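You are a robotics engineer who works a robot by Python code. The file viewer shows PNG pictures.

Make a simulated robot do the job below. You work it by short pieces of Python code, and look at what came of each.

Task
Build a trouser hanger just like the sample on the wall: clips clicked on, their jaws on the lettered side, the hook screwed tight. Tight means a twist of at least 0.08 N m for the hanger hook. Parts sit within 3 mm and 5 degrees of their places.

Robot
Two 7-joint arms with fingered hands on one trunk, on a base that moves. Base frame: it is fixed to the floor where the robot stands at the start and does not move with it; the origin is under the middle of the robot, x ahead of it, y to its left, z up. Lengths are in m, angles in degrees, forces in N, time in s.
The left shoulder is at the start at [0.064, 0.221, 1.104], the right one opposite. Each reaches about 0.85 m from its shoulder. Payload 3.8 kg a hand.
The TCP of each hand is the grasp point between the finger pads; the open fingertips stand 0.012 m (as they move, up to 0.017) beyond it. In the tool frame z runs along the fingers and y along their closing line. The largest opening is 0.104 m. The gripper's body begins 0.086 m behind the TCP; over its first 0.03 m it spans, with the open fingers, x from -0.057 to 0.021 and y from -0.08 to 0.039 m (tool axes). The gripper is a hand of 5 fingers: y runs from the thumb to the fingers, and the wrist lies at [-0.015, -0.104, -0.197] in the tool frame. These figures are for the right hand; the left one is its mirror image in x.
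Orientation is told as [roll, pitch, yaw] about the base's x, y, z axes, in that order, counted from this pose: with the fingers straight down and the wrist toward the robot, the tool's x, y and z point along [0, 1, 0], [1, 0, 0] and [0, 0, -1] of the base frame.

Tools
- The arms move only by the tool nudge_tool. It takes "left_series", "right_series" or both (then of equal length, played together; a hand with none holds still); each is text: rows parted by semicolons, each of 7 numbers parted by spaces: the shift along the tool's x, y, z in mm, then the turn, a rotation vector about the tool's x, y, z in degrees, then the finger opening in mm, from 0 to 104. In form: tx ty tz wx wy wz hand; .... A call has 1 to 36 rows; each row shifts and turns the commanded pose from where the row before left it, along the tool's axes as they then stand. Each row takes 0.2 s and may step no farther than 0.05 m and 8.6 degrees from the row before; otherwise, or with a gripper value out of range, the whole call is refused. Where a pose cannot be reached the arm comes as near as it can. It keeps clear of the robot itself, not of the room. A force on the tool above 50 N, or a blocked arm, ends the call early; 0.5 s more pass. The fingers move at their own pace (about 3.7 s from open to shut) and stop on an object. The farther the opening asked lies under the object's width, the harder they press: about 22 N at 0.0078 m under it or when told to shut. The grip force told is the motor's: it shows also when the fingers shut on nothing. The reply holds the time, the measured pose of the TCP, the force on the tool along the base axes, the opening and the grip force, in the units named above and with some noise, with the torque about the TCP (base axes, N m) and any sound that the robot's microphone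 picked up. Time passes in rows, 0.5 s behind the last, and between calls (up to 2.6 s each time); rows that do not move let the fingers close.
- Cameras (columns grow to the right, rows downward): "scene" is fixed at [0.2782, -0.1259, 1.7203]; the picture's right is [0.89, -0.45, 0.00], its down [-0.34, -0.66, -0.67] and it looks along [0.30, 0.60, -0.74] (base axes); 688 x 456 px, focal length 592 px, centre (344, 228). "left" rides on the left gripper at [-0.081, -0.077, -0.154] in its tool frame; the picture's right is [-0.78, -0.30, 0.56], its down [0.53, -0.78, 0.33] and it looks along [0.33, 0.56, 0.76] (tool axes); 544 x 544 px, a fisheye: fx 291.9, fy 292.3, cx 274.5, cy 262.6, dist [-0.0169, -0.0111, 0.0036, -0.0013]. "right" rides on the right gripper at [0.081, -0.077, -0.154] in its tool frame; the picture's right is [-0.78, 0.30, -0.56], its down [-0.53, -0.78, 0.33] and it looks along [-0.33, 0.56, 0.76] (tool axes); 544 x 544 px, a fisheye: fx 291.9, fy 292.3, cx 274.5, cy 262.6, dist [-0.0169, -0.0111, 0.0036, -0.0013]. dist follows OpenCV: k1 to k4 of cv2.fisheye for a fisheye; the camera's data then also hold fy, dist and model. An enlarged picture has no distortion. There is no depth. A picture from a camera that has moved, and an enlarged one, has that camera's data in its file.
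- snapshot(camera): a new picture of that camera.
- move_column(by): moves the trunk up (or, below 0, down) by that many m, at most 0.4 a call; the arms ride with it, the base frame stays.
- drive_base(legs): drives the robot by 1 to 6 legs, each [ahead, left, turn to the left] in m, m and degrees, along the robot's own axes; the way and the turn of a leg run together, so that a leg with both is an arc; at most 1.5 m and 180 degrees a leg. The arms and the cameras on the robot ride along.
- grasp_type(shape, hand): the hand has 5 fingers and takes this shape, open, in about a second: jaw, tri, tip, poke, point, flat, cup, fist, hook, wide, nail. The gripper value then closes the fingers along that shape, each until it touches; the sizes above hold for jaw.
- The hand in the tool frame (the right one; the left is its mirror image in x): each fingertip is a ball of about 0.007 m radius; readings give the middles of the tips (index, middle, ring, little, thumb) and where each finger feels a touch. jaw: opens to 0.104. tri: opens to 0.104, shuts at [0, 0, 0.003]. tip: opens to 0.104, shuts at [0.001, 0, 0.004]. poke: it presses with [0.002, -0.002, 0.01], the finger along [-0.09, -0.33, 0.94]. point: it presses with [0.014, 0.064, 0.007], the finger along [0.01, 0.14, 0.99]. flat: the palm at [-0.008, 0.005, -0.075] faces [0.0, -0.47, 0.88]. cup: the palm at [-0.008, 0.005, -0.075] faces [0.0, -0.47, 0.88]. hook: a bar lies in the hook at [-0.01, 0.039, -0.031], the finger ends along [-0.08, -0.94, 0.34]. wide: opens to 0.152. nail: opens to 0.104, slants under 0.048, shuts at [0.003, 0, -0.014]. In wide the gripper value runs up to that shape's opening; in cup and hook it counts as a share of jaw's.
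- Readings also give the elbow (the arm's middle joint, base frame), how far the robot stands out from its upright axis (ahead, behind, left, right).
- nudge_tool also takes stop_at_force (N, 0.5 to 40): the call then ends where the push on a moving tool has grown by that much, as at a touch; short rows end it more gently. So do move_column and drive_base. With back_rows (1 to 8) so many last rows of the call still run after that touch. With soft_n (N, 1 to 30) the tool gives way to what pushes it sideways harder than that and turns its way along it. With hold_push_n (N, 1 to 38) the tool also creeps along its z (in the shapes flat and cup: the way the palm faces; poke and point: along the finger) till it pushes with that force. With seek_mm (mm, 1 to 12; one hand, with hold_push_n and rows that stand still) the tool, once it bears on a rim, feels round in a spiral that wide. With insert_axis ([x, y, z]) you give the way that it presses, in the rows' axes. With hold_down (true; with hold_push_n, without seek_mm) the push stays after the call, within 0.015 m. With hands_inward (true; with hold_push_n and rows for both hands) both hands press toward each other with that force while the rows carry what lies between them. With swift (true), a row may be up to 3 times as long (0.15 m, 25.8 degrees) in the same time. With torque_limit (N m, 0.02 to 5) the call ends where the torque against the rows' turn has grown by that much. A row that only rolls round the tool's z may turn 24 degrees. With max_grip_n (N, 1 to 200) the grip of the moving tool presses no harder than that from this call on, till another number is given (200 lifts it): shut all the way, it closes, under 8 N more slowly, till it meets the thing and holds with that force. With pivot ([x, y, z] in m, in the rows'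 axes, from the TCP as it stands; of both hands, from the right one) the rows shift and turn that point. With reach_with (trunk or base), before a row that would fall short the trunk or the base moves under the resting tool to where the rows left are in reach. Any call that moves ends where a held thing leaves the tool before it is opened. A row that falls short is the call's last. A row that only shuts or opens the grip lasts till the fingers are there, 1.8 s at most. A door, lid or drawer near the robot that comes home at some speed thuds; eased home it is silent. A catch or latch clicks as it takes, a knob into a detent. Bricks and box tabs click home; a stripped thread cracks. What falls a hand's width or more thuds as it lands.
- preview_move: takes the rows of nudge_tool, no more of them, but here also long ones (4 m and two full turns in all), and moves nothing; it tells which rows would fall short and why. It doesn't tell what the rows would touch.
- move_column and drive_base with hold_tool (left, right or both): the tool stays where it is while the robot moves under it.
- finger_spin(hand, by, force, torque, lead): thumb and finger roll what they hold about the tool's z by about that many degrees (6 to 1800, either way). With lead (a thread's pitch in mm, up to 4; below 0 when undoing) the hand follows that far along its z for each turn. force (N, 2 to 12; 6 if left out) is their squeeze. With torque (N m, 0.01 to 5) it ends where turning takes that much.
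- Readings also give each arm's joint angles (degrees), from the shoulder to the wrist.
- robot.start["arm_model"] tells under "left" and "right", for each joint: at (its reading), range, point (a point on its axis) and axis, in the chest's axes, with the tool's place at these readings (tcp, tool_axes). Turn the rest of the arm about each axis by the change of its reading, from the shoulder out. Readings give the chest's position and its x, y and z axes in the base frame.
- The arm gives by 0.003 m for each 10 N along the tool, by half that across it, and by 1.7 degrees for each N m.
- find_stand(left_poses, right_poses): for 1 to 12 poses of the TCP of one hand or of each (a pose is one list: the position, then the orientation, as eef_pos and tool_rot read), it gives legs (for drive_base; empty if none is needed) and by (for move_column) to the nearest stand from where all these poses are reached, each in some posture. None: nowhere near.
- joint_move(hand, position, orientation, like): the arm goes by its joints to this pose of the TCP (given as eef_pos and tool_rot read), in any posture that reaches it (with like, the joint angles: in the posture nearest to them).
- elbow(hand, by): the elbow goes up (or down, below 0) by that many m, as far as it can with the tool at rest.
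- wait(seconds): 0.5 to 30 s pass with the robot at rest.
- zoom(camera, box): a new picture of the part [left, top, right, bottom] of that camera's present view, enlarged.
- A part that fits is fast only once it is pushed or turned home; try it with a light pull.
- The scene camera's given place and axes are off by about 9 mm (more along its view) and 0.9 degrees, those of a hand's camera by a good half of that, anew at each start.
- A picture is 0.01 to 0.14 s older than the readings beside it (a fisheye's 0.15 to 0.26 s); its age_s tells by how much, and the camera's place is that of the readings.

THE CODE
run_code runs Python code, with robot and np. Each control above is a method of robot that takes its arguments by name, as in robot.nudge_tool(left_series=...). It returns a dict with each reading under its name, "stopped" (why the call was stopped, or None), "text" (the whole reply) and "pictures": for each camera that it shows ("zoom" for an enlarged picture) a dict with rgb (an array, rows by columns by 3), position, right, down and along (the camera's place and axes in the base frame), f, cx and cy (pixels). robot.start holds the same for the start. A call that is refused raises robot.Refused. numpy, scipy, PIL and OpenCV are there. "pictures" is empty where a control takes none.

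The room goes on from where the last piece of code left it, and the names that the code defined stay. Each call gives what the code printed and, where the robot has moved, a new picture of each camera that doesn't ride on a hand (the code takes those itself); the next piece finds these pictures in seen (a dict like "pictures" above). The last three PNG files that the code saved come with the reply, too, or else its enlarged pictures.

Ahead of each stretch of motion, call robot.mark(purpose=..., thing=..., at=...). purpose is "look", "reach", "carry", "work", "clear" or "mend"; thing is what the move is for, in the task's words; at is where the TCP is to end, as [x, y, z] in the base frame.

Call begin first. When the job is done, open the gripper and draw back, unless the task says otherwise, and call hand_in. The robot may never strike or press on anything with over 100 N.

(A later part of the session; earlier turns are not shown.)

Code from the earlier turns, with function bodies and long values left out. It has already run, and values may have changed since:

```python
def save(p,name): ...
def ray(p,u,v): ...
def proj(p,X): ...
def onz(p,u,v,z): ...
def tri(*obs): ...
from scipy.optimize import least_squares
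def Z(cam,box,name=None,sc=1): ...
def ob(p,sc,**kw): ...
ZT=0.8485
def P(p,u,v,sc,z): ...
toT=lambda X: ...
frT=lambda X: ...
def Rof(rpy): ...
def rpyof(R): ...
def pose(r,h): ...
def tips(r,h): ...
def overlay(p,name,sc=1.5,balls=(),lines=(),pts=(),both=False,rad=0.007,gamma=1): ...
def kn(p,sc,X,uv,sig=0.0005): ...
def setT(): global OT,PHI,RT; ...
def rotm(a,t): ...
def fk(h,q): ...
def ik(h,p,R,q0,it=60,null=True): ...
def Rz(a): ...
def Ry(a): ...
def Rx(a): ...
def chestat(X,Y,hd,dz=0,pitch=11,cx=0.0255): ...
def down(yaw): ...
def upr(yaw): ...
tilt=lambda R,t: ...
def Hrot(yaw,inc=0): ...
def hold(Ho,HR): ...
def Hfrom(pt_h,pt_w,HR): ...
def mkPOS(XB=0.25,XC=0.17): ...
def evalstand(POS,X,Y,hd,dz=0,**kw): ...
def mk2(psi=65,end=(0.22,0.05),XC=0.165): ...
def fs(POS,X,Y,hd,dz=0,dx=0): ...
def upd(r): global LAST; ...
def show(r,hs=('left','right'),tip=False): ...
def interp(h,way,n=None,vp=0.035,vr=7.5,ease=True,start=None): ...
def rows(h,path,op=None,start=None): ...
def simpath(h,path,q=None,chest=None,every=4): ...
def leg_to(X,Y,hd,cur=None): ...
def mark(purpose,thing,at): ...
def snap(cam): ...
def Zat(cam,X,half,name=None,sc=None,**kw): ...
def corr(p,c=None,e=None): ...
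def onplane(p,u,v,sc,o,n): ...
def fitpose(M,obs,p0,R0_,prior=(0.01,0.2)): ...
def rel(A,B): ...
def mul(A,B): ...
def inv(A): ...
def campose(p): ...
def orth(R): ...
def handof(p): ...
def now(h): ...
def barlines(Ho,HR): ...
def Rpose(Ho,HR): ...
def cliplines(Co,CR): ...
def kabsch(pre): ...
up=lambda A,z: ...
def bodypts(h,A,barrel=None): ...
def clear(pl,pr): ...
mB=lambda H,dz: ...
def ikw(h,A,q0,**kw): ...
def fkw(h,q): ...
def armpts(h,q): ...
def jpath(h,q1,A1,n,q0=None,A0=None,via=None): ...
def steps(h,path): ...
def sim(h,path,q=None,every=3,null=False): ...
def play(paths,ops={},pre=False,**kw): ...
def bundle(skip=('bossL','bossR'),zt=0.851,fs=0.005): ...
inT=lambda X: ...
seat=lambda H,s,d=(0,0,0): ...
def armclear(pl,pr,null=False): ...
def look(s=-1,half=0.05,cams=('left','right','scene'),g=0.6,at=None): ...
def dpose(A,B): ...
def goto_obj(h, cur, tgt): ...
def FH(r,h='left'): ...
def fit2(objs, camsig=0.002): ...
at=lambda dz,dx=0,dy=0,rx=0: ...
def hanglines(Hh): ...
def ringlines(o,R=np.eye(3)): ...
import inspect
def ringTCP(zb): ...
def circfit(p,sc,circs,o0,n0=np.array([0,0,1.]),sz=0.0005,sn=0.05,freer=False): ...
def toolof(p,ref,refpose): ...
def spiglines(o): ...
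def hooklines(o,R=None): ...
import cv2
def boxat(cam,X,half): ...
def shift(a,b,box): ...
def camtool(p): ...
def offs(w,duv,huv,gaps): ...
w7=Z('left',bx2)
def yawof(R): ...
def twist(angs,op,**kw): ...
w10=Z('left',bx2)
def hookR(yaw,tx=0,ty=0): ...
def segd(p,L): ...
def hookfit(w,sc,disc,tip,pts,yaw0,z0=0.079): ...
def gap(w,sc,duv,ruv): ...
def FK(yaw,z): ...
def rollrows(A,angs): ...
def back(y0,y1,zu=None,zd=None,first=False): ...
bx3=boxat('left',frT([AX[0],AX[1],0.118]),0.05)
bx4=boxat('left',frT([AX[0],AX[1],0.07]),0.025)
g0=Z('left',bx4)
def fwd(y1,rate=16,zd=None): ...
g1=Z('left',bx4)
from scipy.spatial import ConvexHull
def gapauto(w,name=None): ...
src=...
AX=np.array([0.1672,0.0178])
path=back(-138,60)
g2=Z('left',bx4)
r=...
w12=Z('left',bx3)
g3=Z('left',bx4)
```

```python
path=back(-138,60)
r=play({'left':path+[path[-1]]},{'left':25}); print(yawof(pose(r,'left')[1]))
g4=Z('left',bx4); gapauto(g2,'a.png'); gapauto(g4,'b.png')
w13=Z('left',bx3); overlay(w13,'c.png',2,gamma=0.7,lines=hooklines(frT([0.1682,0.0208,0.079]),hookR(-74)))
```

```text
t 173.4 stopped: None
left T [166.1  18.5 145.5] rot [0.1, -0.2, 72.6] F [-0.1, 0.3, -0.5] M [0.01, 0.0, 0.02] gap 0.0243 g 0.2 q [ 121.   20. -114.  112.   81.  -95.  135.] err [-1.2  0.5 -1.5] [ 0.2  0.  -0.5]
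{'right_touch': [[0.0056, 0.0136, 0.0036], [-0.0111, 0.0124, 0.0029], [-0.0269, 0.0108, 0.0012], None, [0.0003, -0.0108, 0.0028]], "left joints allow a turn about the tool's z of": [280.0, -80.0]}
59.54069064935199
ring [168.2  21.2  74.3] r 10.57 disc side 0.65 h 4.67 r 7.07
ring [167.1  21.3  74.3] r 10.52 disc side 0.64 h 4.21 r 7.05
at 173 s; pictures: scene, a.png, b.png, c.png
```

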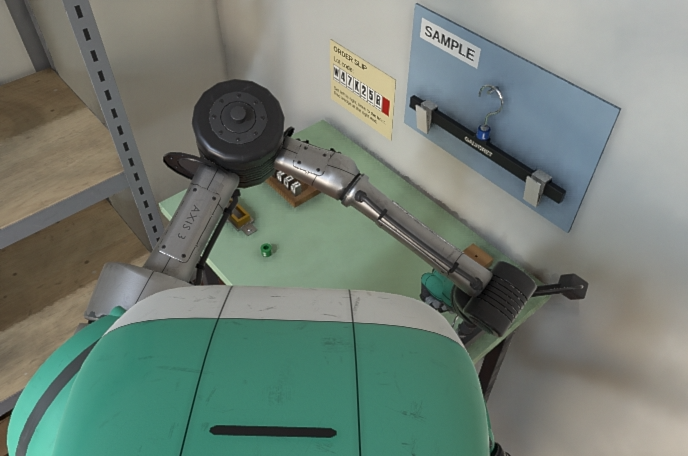

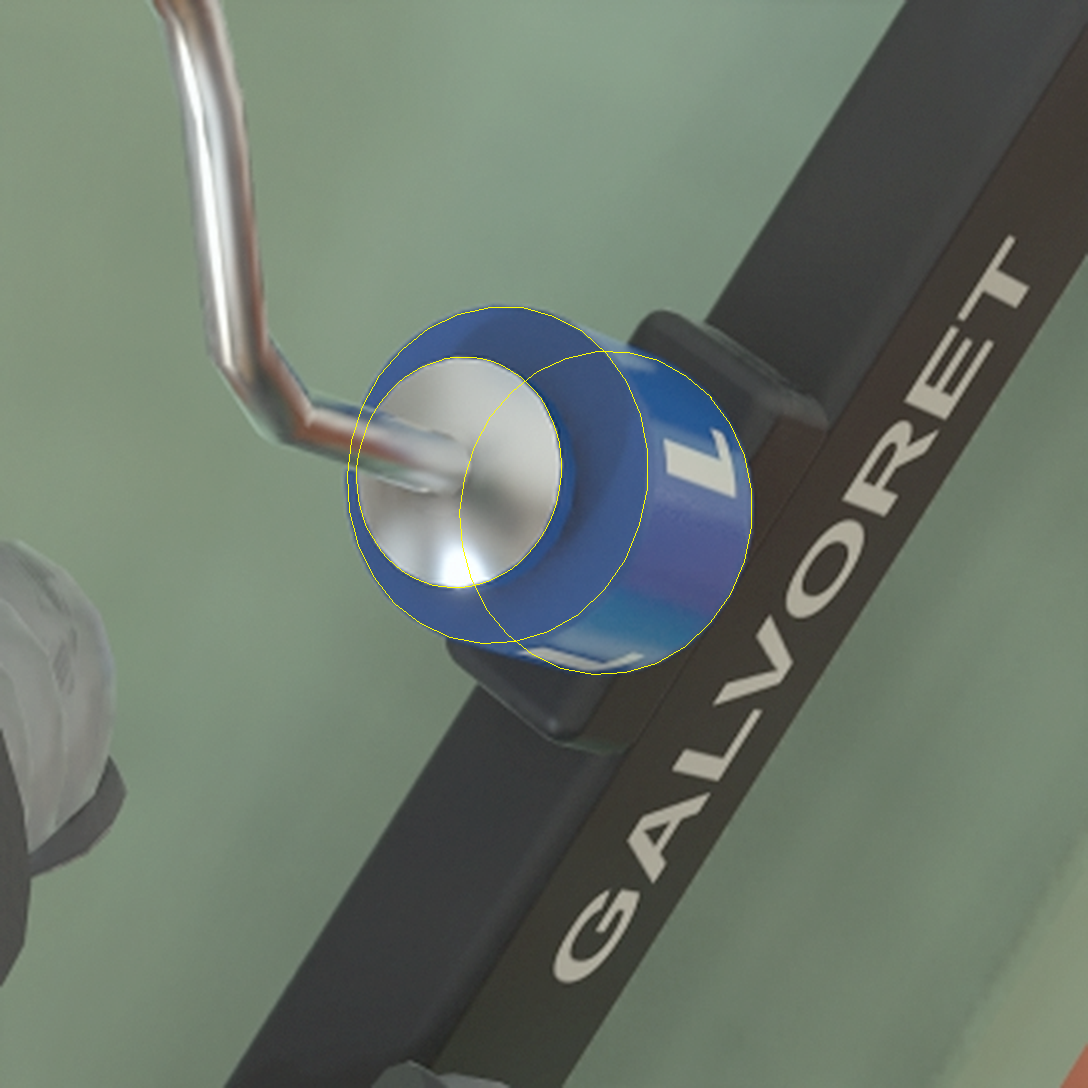

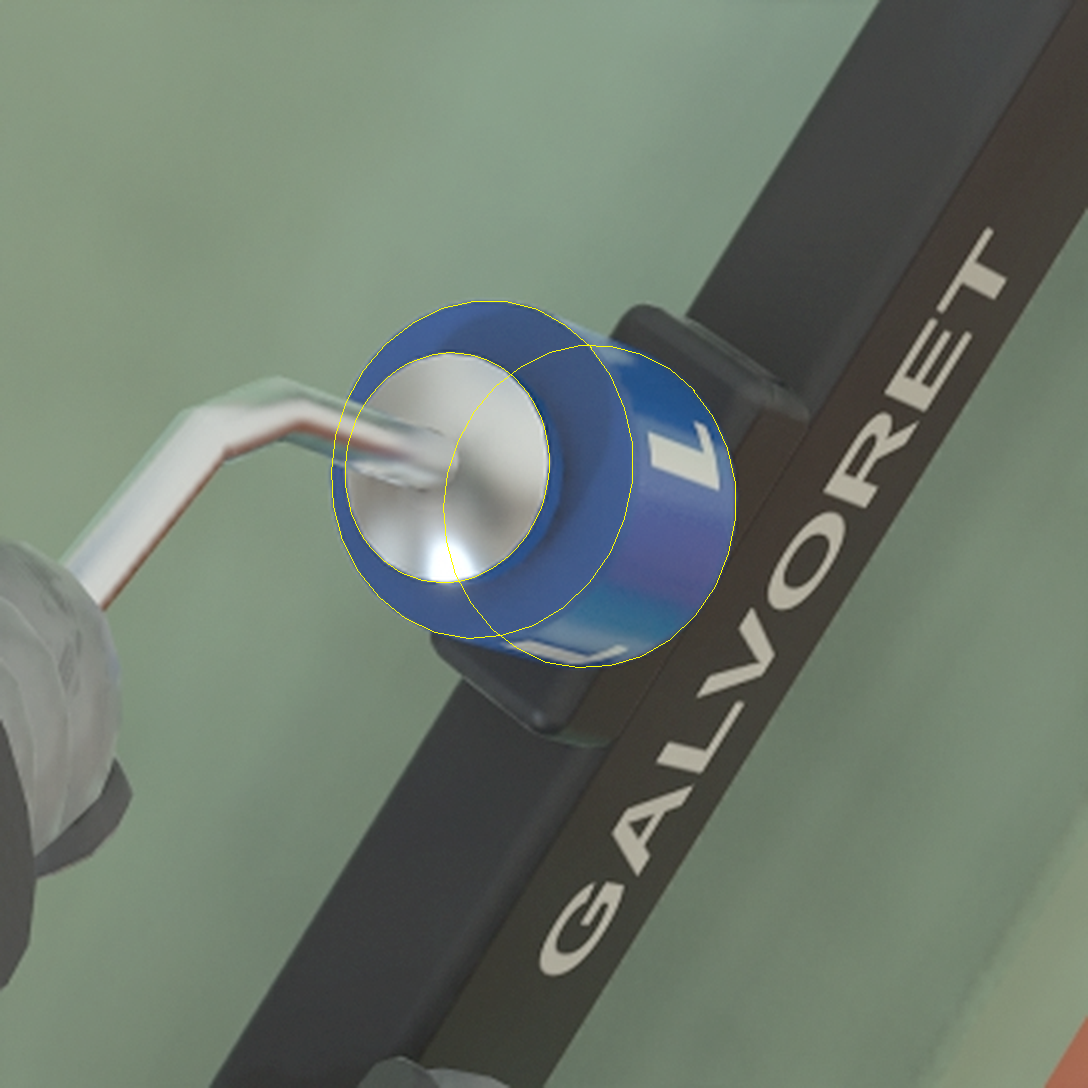

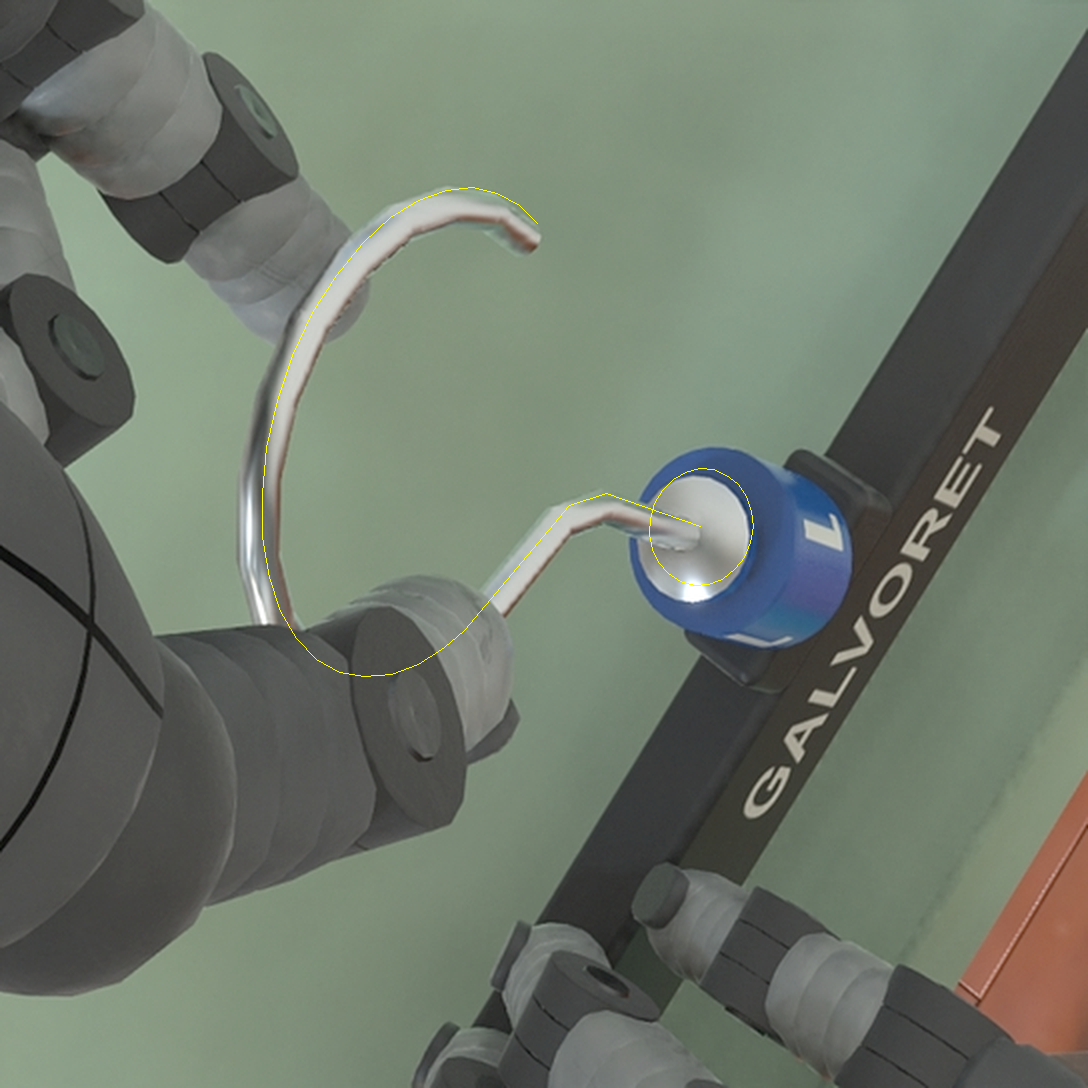

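```python
AX=np.array([0.1677,0.0183]); LOG=[]
def stroke(rate=15,lim=0.06,ret=True):
    r=play({'left':fwd(-138,rate)},{'left':25},quiet=True,torque_limit=lim)
    print('t',r['clock'],r['stopped'],'yaw %.1f'%yawof(pose(r,'left')[1]),np.round(toT(pose(r,'left')[0])*1000,1),'ML',r['left_moment'],'MR',r['right_moment'],'F',r['left_contact_force'],r.get('left_touch'),[(k,v) for k,v in r.items() if 'sound' in k or 'heard' in k])
    g=Z('left',bx4); h1=gapauto(g,'a.png')
    if r['stopped'] or not ret: return False
    path=back(-138,60); r=play({'left':path},{'left':25},quiet=True); print('  ',r['stopped'],np.round(toT(pose(r,'left')[0])*1000,1),np.round(r['left_joint angles']),r.get('left_touch'))
    g=Z('left',bx4); h2=gapauto(g,'b.png'); LOG.append((h1,h2)); print('   mean h %.2f'%(500*(h1+h2)))
    return not r['stopped']
for i in range(2):
    if not stroke(): break
```

```text
t 176.9 None yaw -138.2 [167.   18.7 146.3] ML [0.0, 0.0, 0.01] MR [-0.02, 0.0, -0.02] F [-0.6, 0.1, 0.5] [[-0.0066, 0.0173, 0.0031], None, None, None, [0.0058, -0.0179, -0.0011]] []
ring [168.8  20.7  74.3] r 10.44 disc side -0.60 h 5.06 r 6.99
   None [168.3  16.6 147.5] [ 124.   18. -116.  111.   84.  -92.  136.] None
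ring [167.4  19.1  74.3] r 10.37 disc side 0.63 h 3.71 r 6.97
   mean h 4.39
t 183.6 None yaw -138.2 [168.6  16.9 147.6] ML [0.03, -0.01, -0.01] MR [0.03, 0.01, -0.04] F [0.0, 0.1, -0.4] [None, None, None, None, [0.0073, -0.0189, 0.0013]] []
ring [167.9  19.5  74.3] r 10.44 disc side -0.55 h 4.64 r 7.00
   None [166.1  17.7 147.5] [ 125.   18. -117.  112.   85.  -92.  136.] None
ring [168.8  21.9  74.3] r 10.54 disc side 0.66 h 3.58 r 7.05
   mean h 4.11
at 187 s; pictures: scene, a.png, b.png
```

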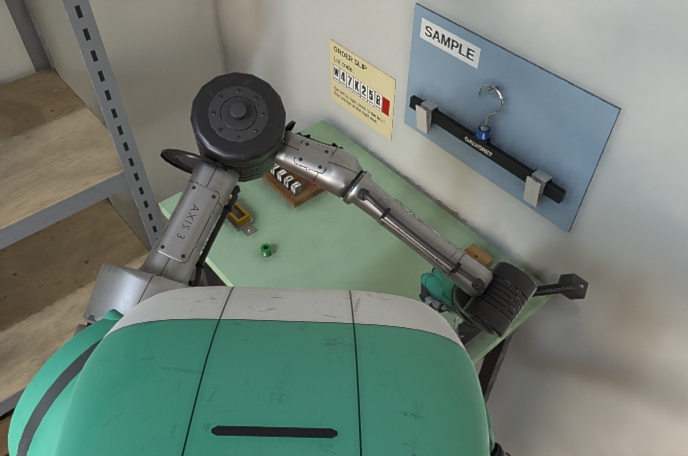

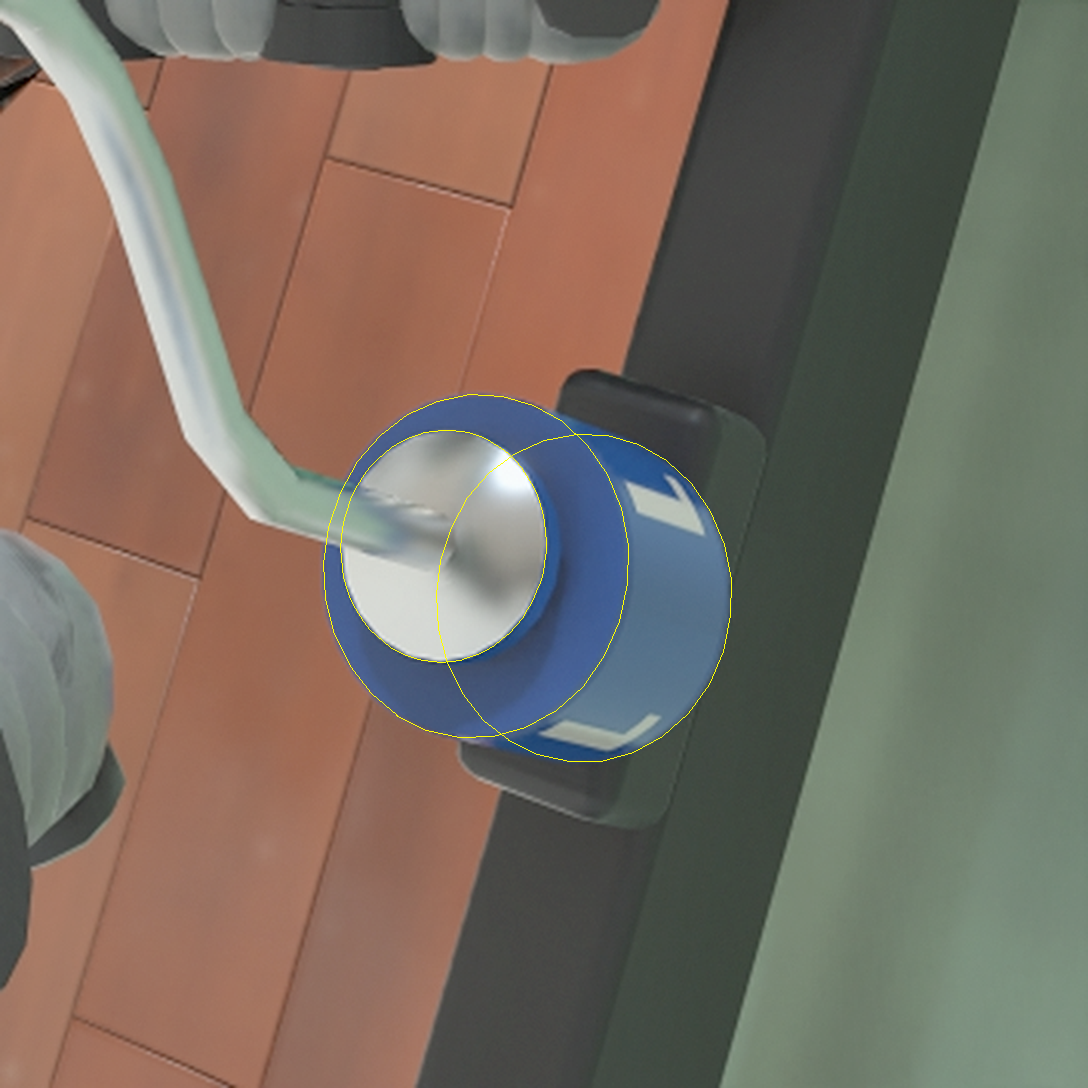

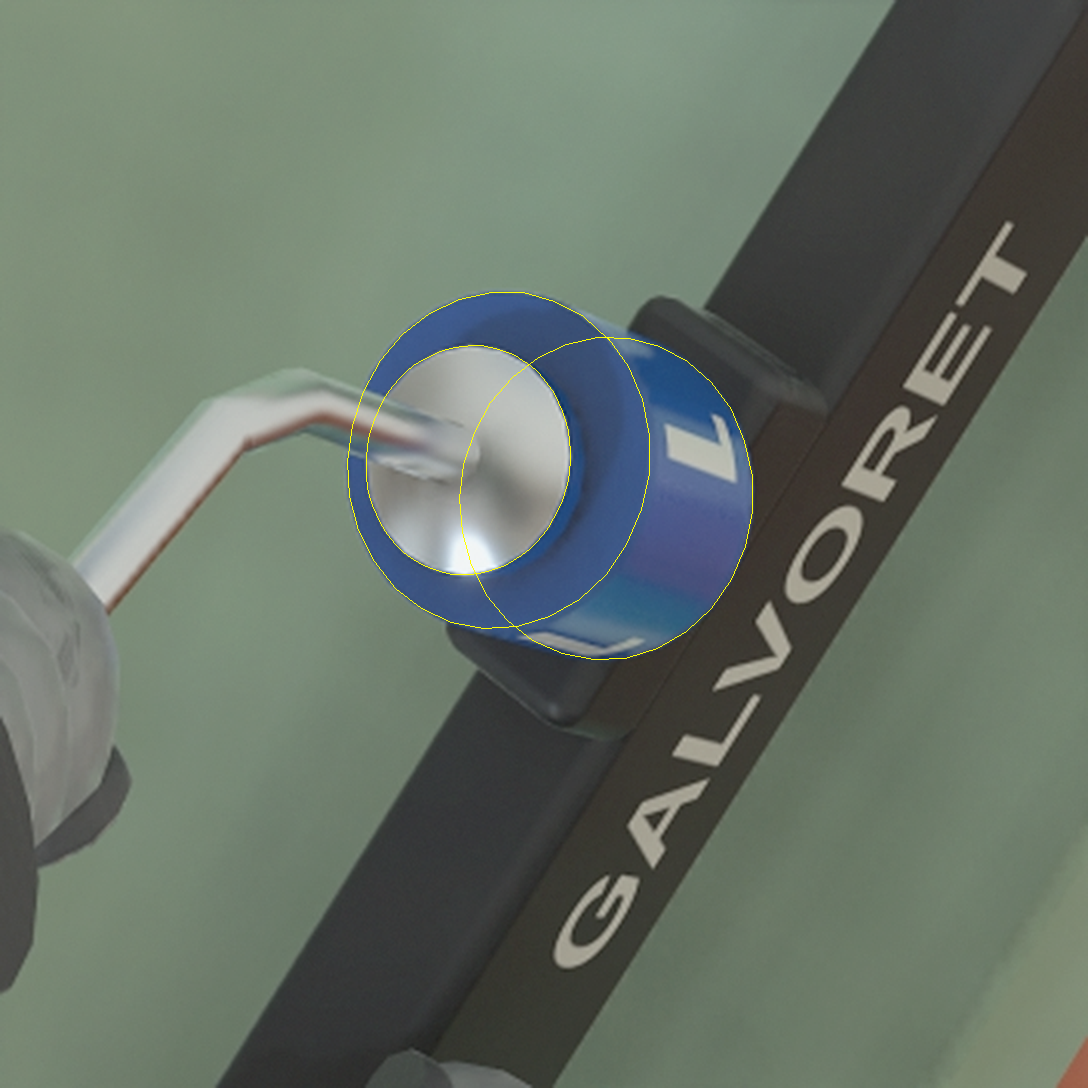

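```python
zs2=Zat('scene',frT([0.432,0.214,0.236]),0.025,'a.png',sc=2)
zs3=Zat('left',frT([0.432,0.214,0.236]),0.03,'b.png',sc=2)
```

```text
at 187 s; pictures: a.png, b.png
```

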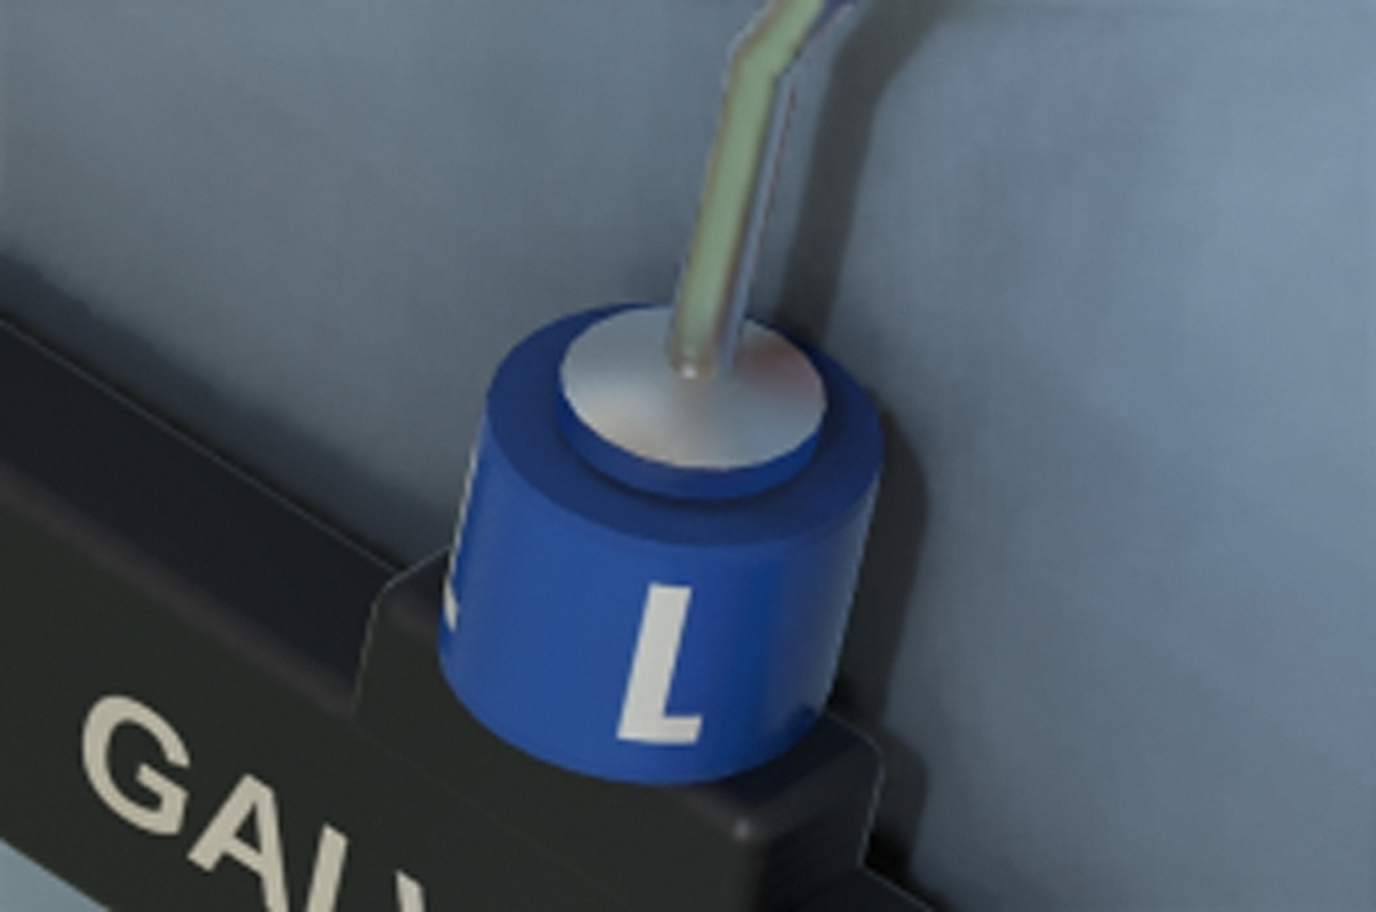

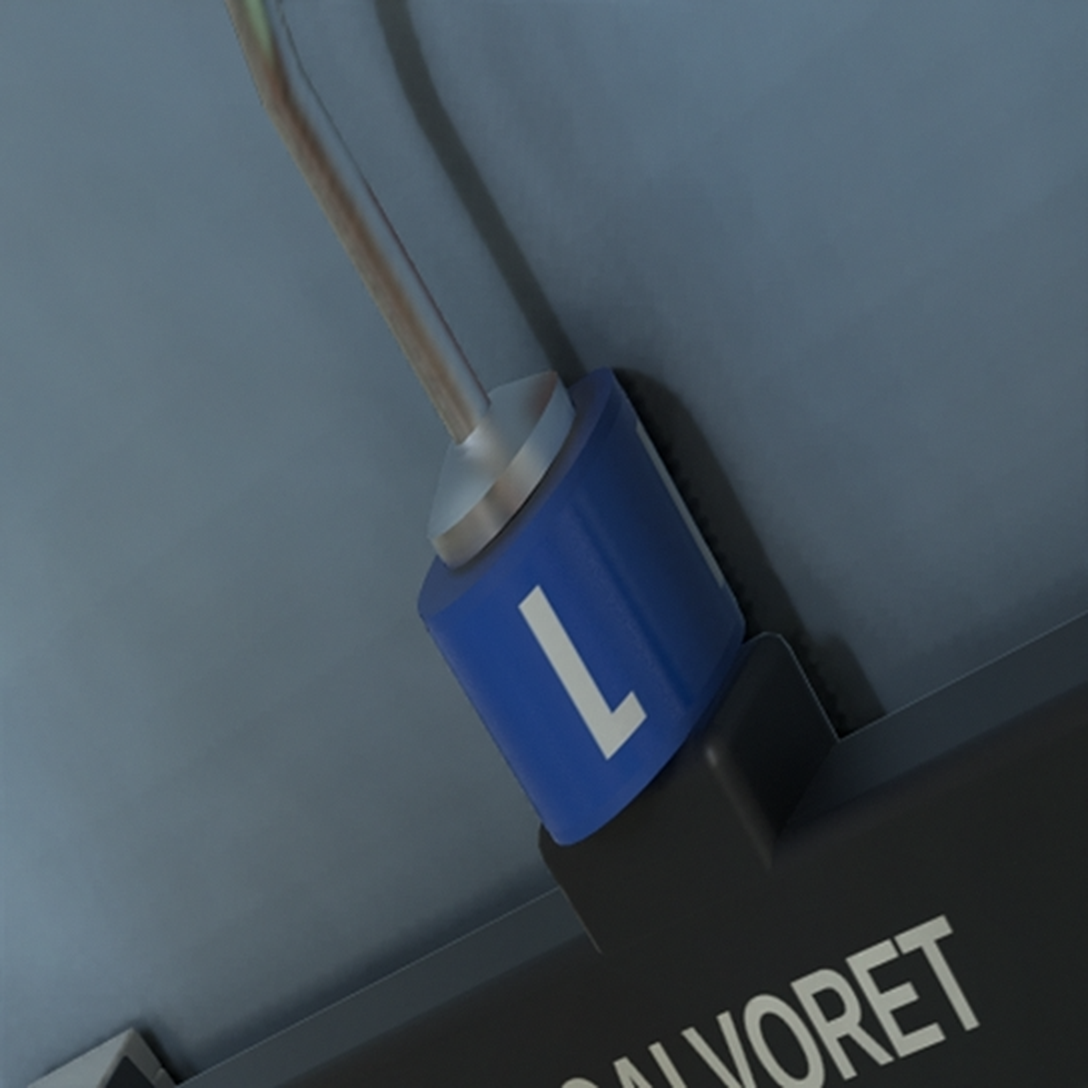

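```python
ZD=0.1462; ZU=0.172
for i in range(3):
    if not stroke(): break
```

```text
t 190.6 None yaw -138.0 [166.3  18.  144.6] ML [-0.01, -0.04, 0.03] MR [0.0, -0.02, 0.01] F [-0.5, 0.0, -0.2] [[-0.0068, 0.0163, 0.0035], None, None, None, [0.0068, -0.0201, 0.0003]] []
ring [167.6  18.6  74.3] r 10.45 disc side -0.53 h 4.18 r 7.03
   None [167.1  17.6 146. ] [ 125.   17. -117.  111.   85.  -91.  136.] None
ring [168.2  21.2  74.3] r 10.50 disc side 0.64 h 3.16 r 7.04
   mean h 3.67
t 197.5 None yaw -138.3 [166.8  17.7 145.3] ML [0.01, 0.0, 0.01] MR [-0.04, 0.04, -0.02] F [0.7, -1.1, 0.0] [[-0.0059, 0.017, 0.0047], None, None, None, [0.0064, -0.0189, 0.0011]] []
ring [166.4  20.   74.3] r 10.47 disc side -0.55 h 4.07 r 6.99
   None [168.1  17.7 145.8] [ 126.   17. -118.  111.   85.  -91.  136.] None
ring [167.7  21.9  74.3] r 10.54 disc side 0.65 h 2.84 r 7.05
   mean h 3.45
t 204.2 None yaw -138.4 [167.   18.7 145.6] ML [0.0, 0.04, -0.02] MR [0.0, 0.04, -0.02] F [-0.4, -0.7, -0.4] [[-0.0063, 0.0158, 0.0044], None, None, None, [0.0066, -0.0187, 0.0008]] []
ring [166.3  19.   74.3] r 10.48 disc side -0.54 h 3.54 r 7.03
   None [166.9  18.8 145.7] [ 126.   17. -118.  111.   85.  -90.  136.] None
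ring [167.7  20.4  74.3] r 10.53 disc side 0.63 h 2.53 r 7.05
   mean h 3.03
at 208 s; pictures: scene, a.png, b.png
```

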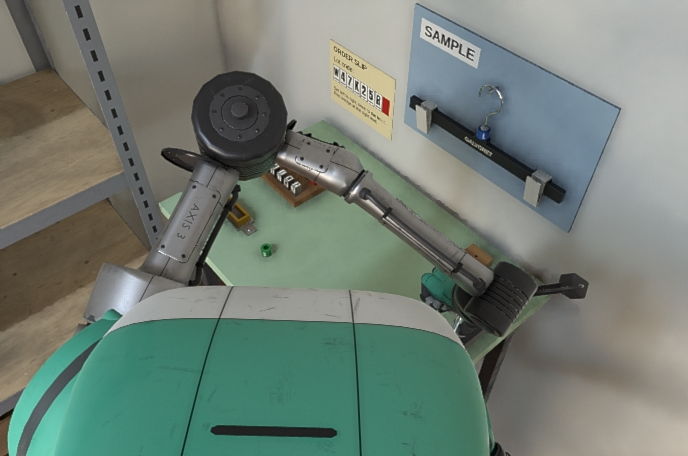

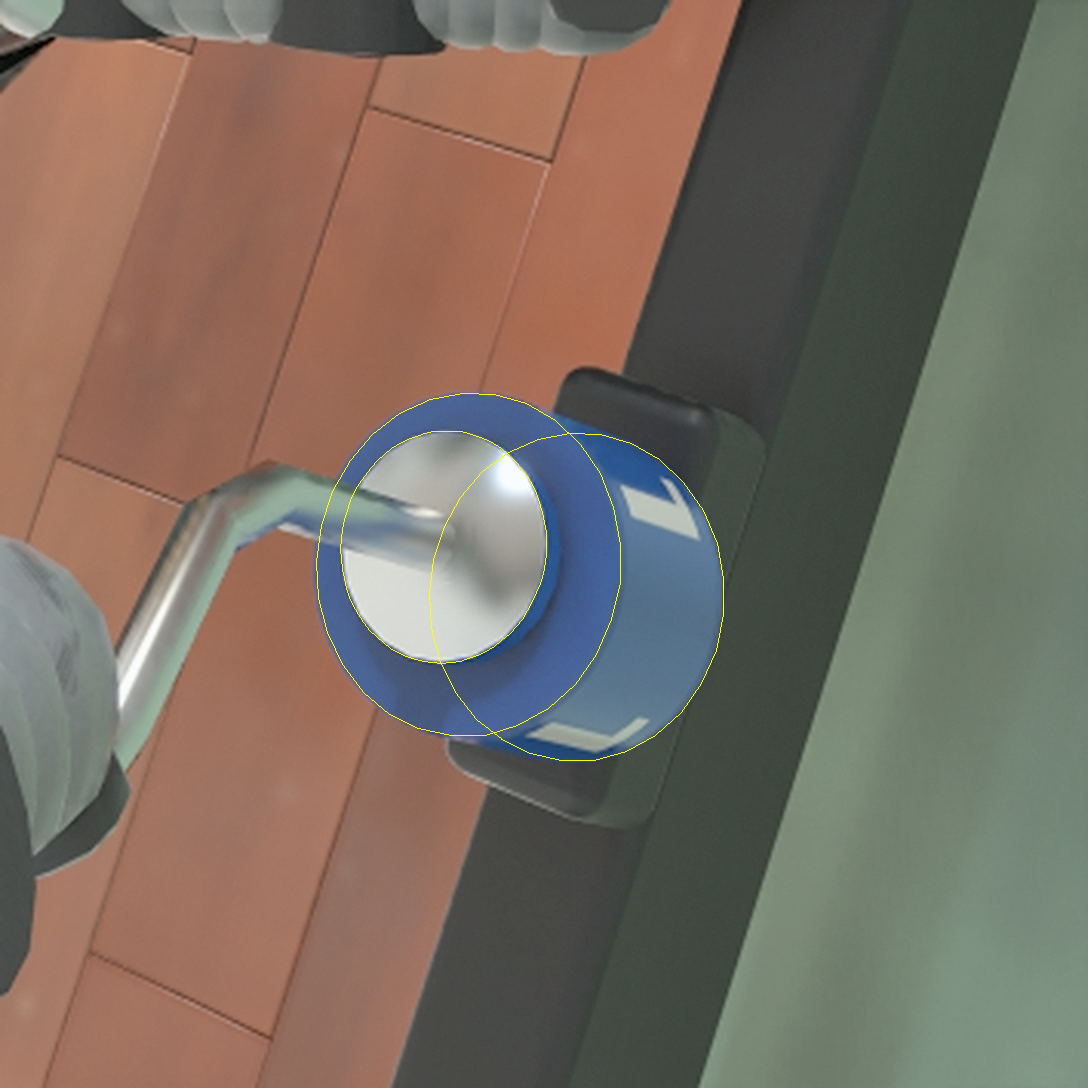

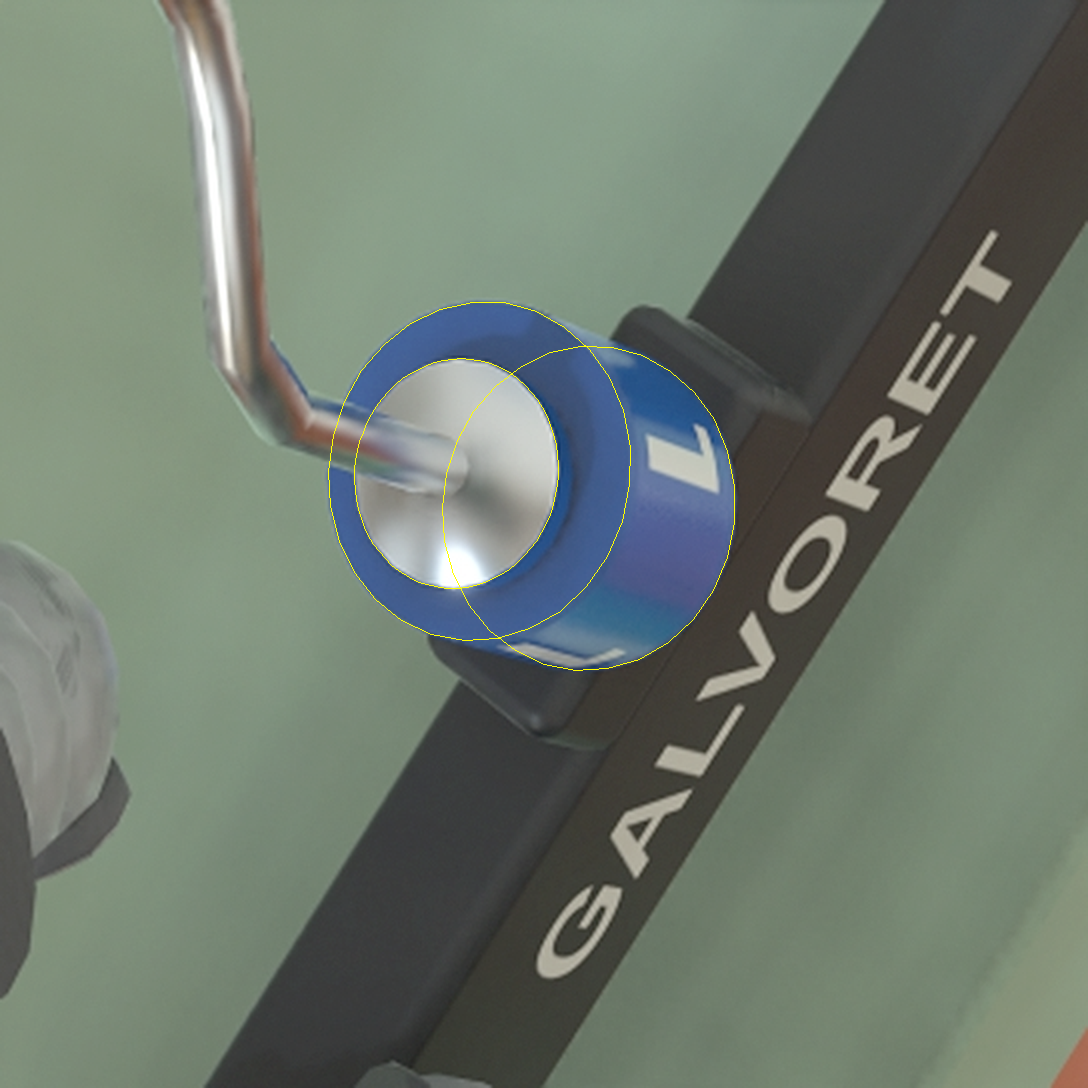

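```python
ZD=0.1455; ZU=0.1715
ok=stroke(rate=9,lim=0.05)
```

```text
t 209.7 stopped in row 9 (left hand): the torque grew by the amount asked; the commanded pose is now the measured one yaw 0.0 [167.9  16.6 144.6] ML [0.02, 0.01, 0.04] MR [-0.03, -0.03, 0.02] F [0.0, -0.2, -0.1] [[-0.0059, 0.0197, 0.0002], None, None, None, [0.0061, -0.0174, 0.003]] []
ring [168.1  18.2  74.3] r 10.50 disc side 0.18 h 1.60 r 7.07
at 210 s; pictures: scene, a.png
```

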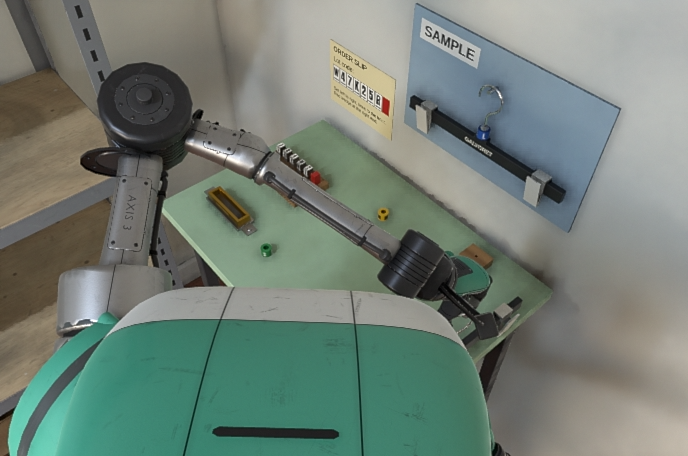

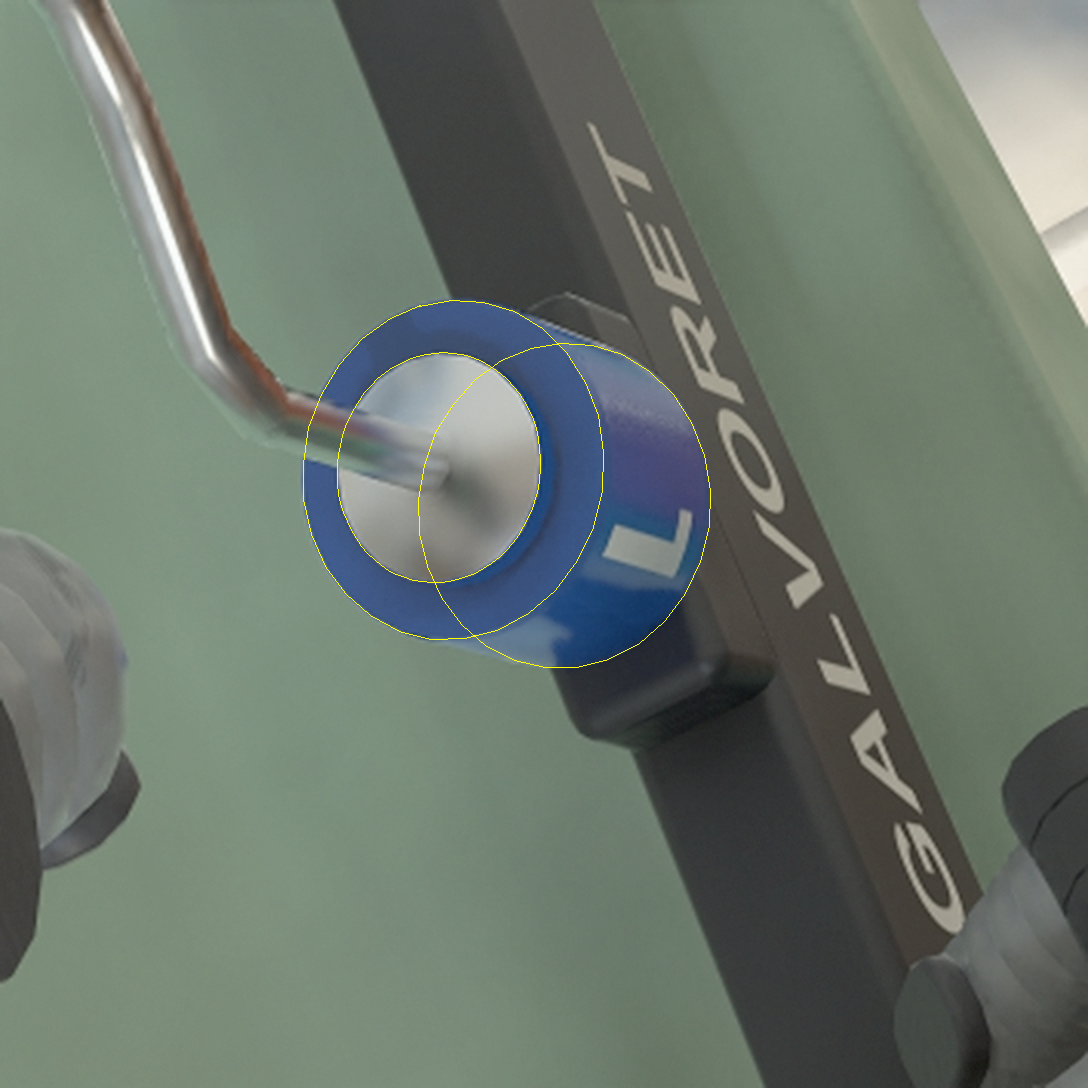

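```python
def torq(n=3,s=0.5):
    L=[];Rr=[]
    for i in range(n):
        r=upd(robot.wait(seconds=s)); L.append(r['left_moment']+r['left_mean force']); Rr.append(r['right_moment']+r['right_mean force'])
    L=np.array(L);Rr=np.array(Rr); print('Lz',L[:,2],'Rz',Rr[:,2]); print('L',np.round(L.mean(0),3),'R',np.round(Rr.mean(0),3),'yaw %.1f'%yawof(pose(r,'left')[1]),r.get('left_touch')); return r
r=torq(2,1.0); print(r['text'][:900])
sn=robot.snapshot(camera='left'); print([k for k in sn])
```

```text
Lz [0.07 0.03] Rz [-0.04 -0.03]
L [ 0.    -0.005  0.05  -0.345 -0.27   0.03 ] R [-0.01  -0.02  -0.035  0.19   0.28   1.155] yaw 0.1 [[-0.0062, 0.0195, 0.0001], None, None, None, [0.0057, -0.0168, 0.0043]]
clock: 211.7
left_eef_pos: [0.6491, 0.2321, 0.9958]
left_tool_rot: [0.5, 0.0, 13.2]
left_contact_force: [-0.3, -0.1, 0.3]
left_mean force: [-0.45, -0.2, 0.23]
left_moment: [-0.02, -0.01, 0.03]
left_finger_gap: 0.0229
left_gripper_force: 0.0
left_shape: tip
left_fingertips: [[-0.001, 0.02, 0.0035], [0.0082, -0.004, -0.0466], [0.0253, -0.0074, -0.0562], [0.0357, -0.0076, -0.0616], [0.0003, -0.0207, 0.0029]]
left_touch: [[-0.0062, 0.0195, 0.0001], -, -, -, [0.0057, -0.0168, 0.0043]]
left_joint angles: [129.5, 38.1, -123.4, 126.7, 65.1, -57.4, 85.3]
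left_elbow: [0.337, 0.4427, 1.3174]
right_eef_pos: [0.5705, 0.2107, 0.8884]
right_tool_rot: [-109.0, -85.3, -143.3]
right_contact_force: [0.2, 0.1, 0.7]
right_mean force: [0.36, 0.14, 1.29]
right_moment: [0.0, -0.03, -0.03]
right_finger_gap: 0.02
right_gripper_force: 22.0
right_shape: jaw
right_fingertips: [[0.0059, 0.0172, 0.003], [-0.0101, 0.01
['stopped', 'text', 'taken', 'pictures']
at 212 s; pictures: scene
```

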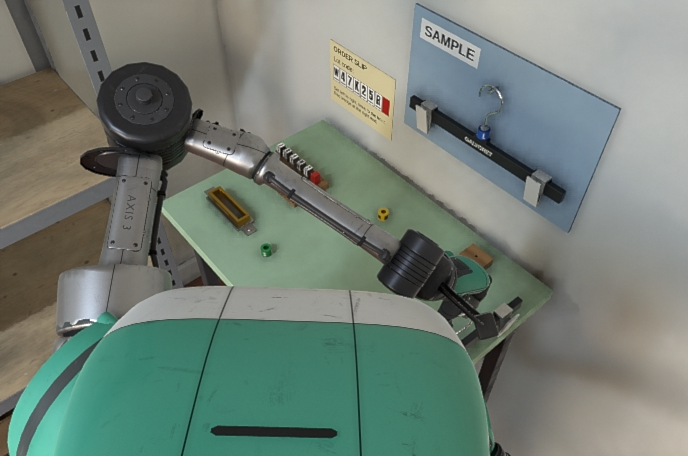

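```python
t0=Z('left',bx3)
r=twist([2.5]*8,25,torque_limit=0.075)
r=torq(3)
t1=Z('left',bx3); overlay(t0,'a.png',2,gamma=0.7); overlay(t1,'b.png',2,gamma=0.7)
```

```text
t 213.0 stopped: stopped in row 4 (left hand): the torque grew by the amount asked; the commanded pose is now the measured one
left T [167.8  16.4 144.7] rot [0.5, 0.1, 6.6] F [-0.2, -0.2, -0.4] M [0.02, 0.03, 0.07] gap 0.027 g 0.1 q [ 129.   40. -124.  126.   66.  -53.   77.] err [0. 0. 0.] [0. 0. 0.]
  tips [[0.0, 19.8, 4.2], [8.2, -4.0, -46.6], [25.3, -7.4, -56.2], [35.7, -7.6, -61.6], [-0.8, -21.0, 3.5]]
{'left_touch': [[-0.0048, 0.0202, 0.0012], None, None, None, [0.0036, -0.0182, 0.0033]], 'right_touch': [[0.005, 0.0133, 0.003], [-0.01, 0.012, 0.0031], [-0.0284, 0.0103, -0.0005], None, [-0.0002, -0.0107, 0.0032]], "left joints allow a turn about the tool's z of": [220.0, -140.0], 'stopped in row 4 (left hand)': 'the torque grew by the amount asked; the commanded pose is now the measured one'}
yaw -6.459309350648026
Lz [0.13 0.12 0.12] Rz [-0.08 -0.04 -0.04]
L [-0.013  0.023  0.123 -0.397 -0.657  0.203] R [-0.05  -0.05  -0.053  0.303  0.73   1.24 ] yaw -6.5 [[-0.0052, 0.0201, 0.0001], None, None, None, [0.0053, -0.0173, 0.0027]]
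at 215 s; pictures: scene, a.png, b.png
```

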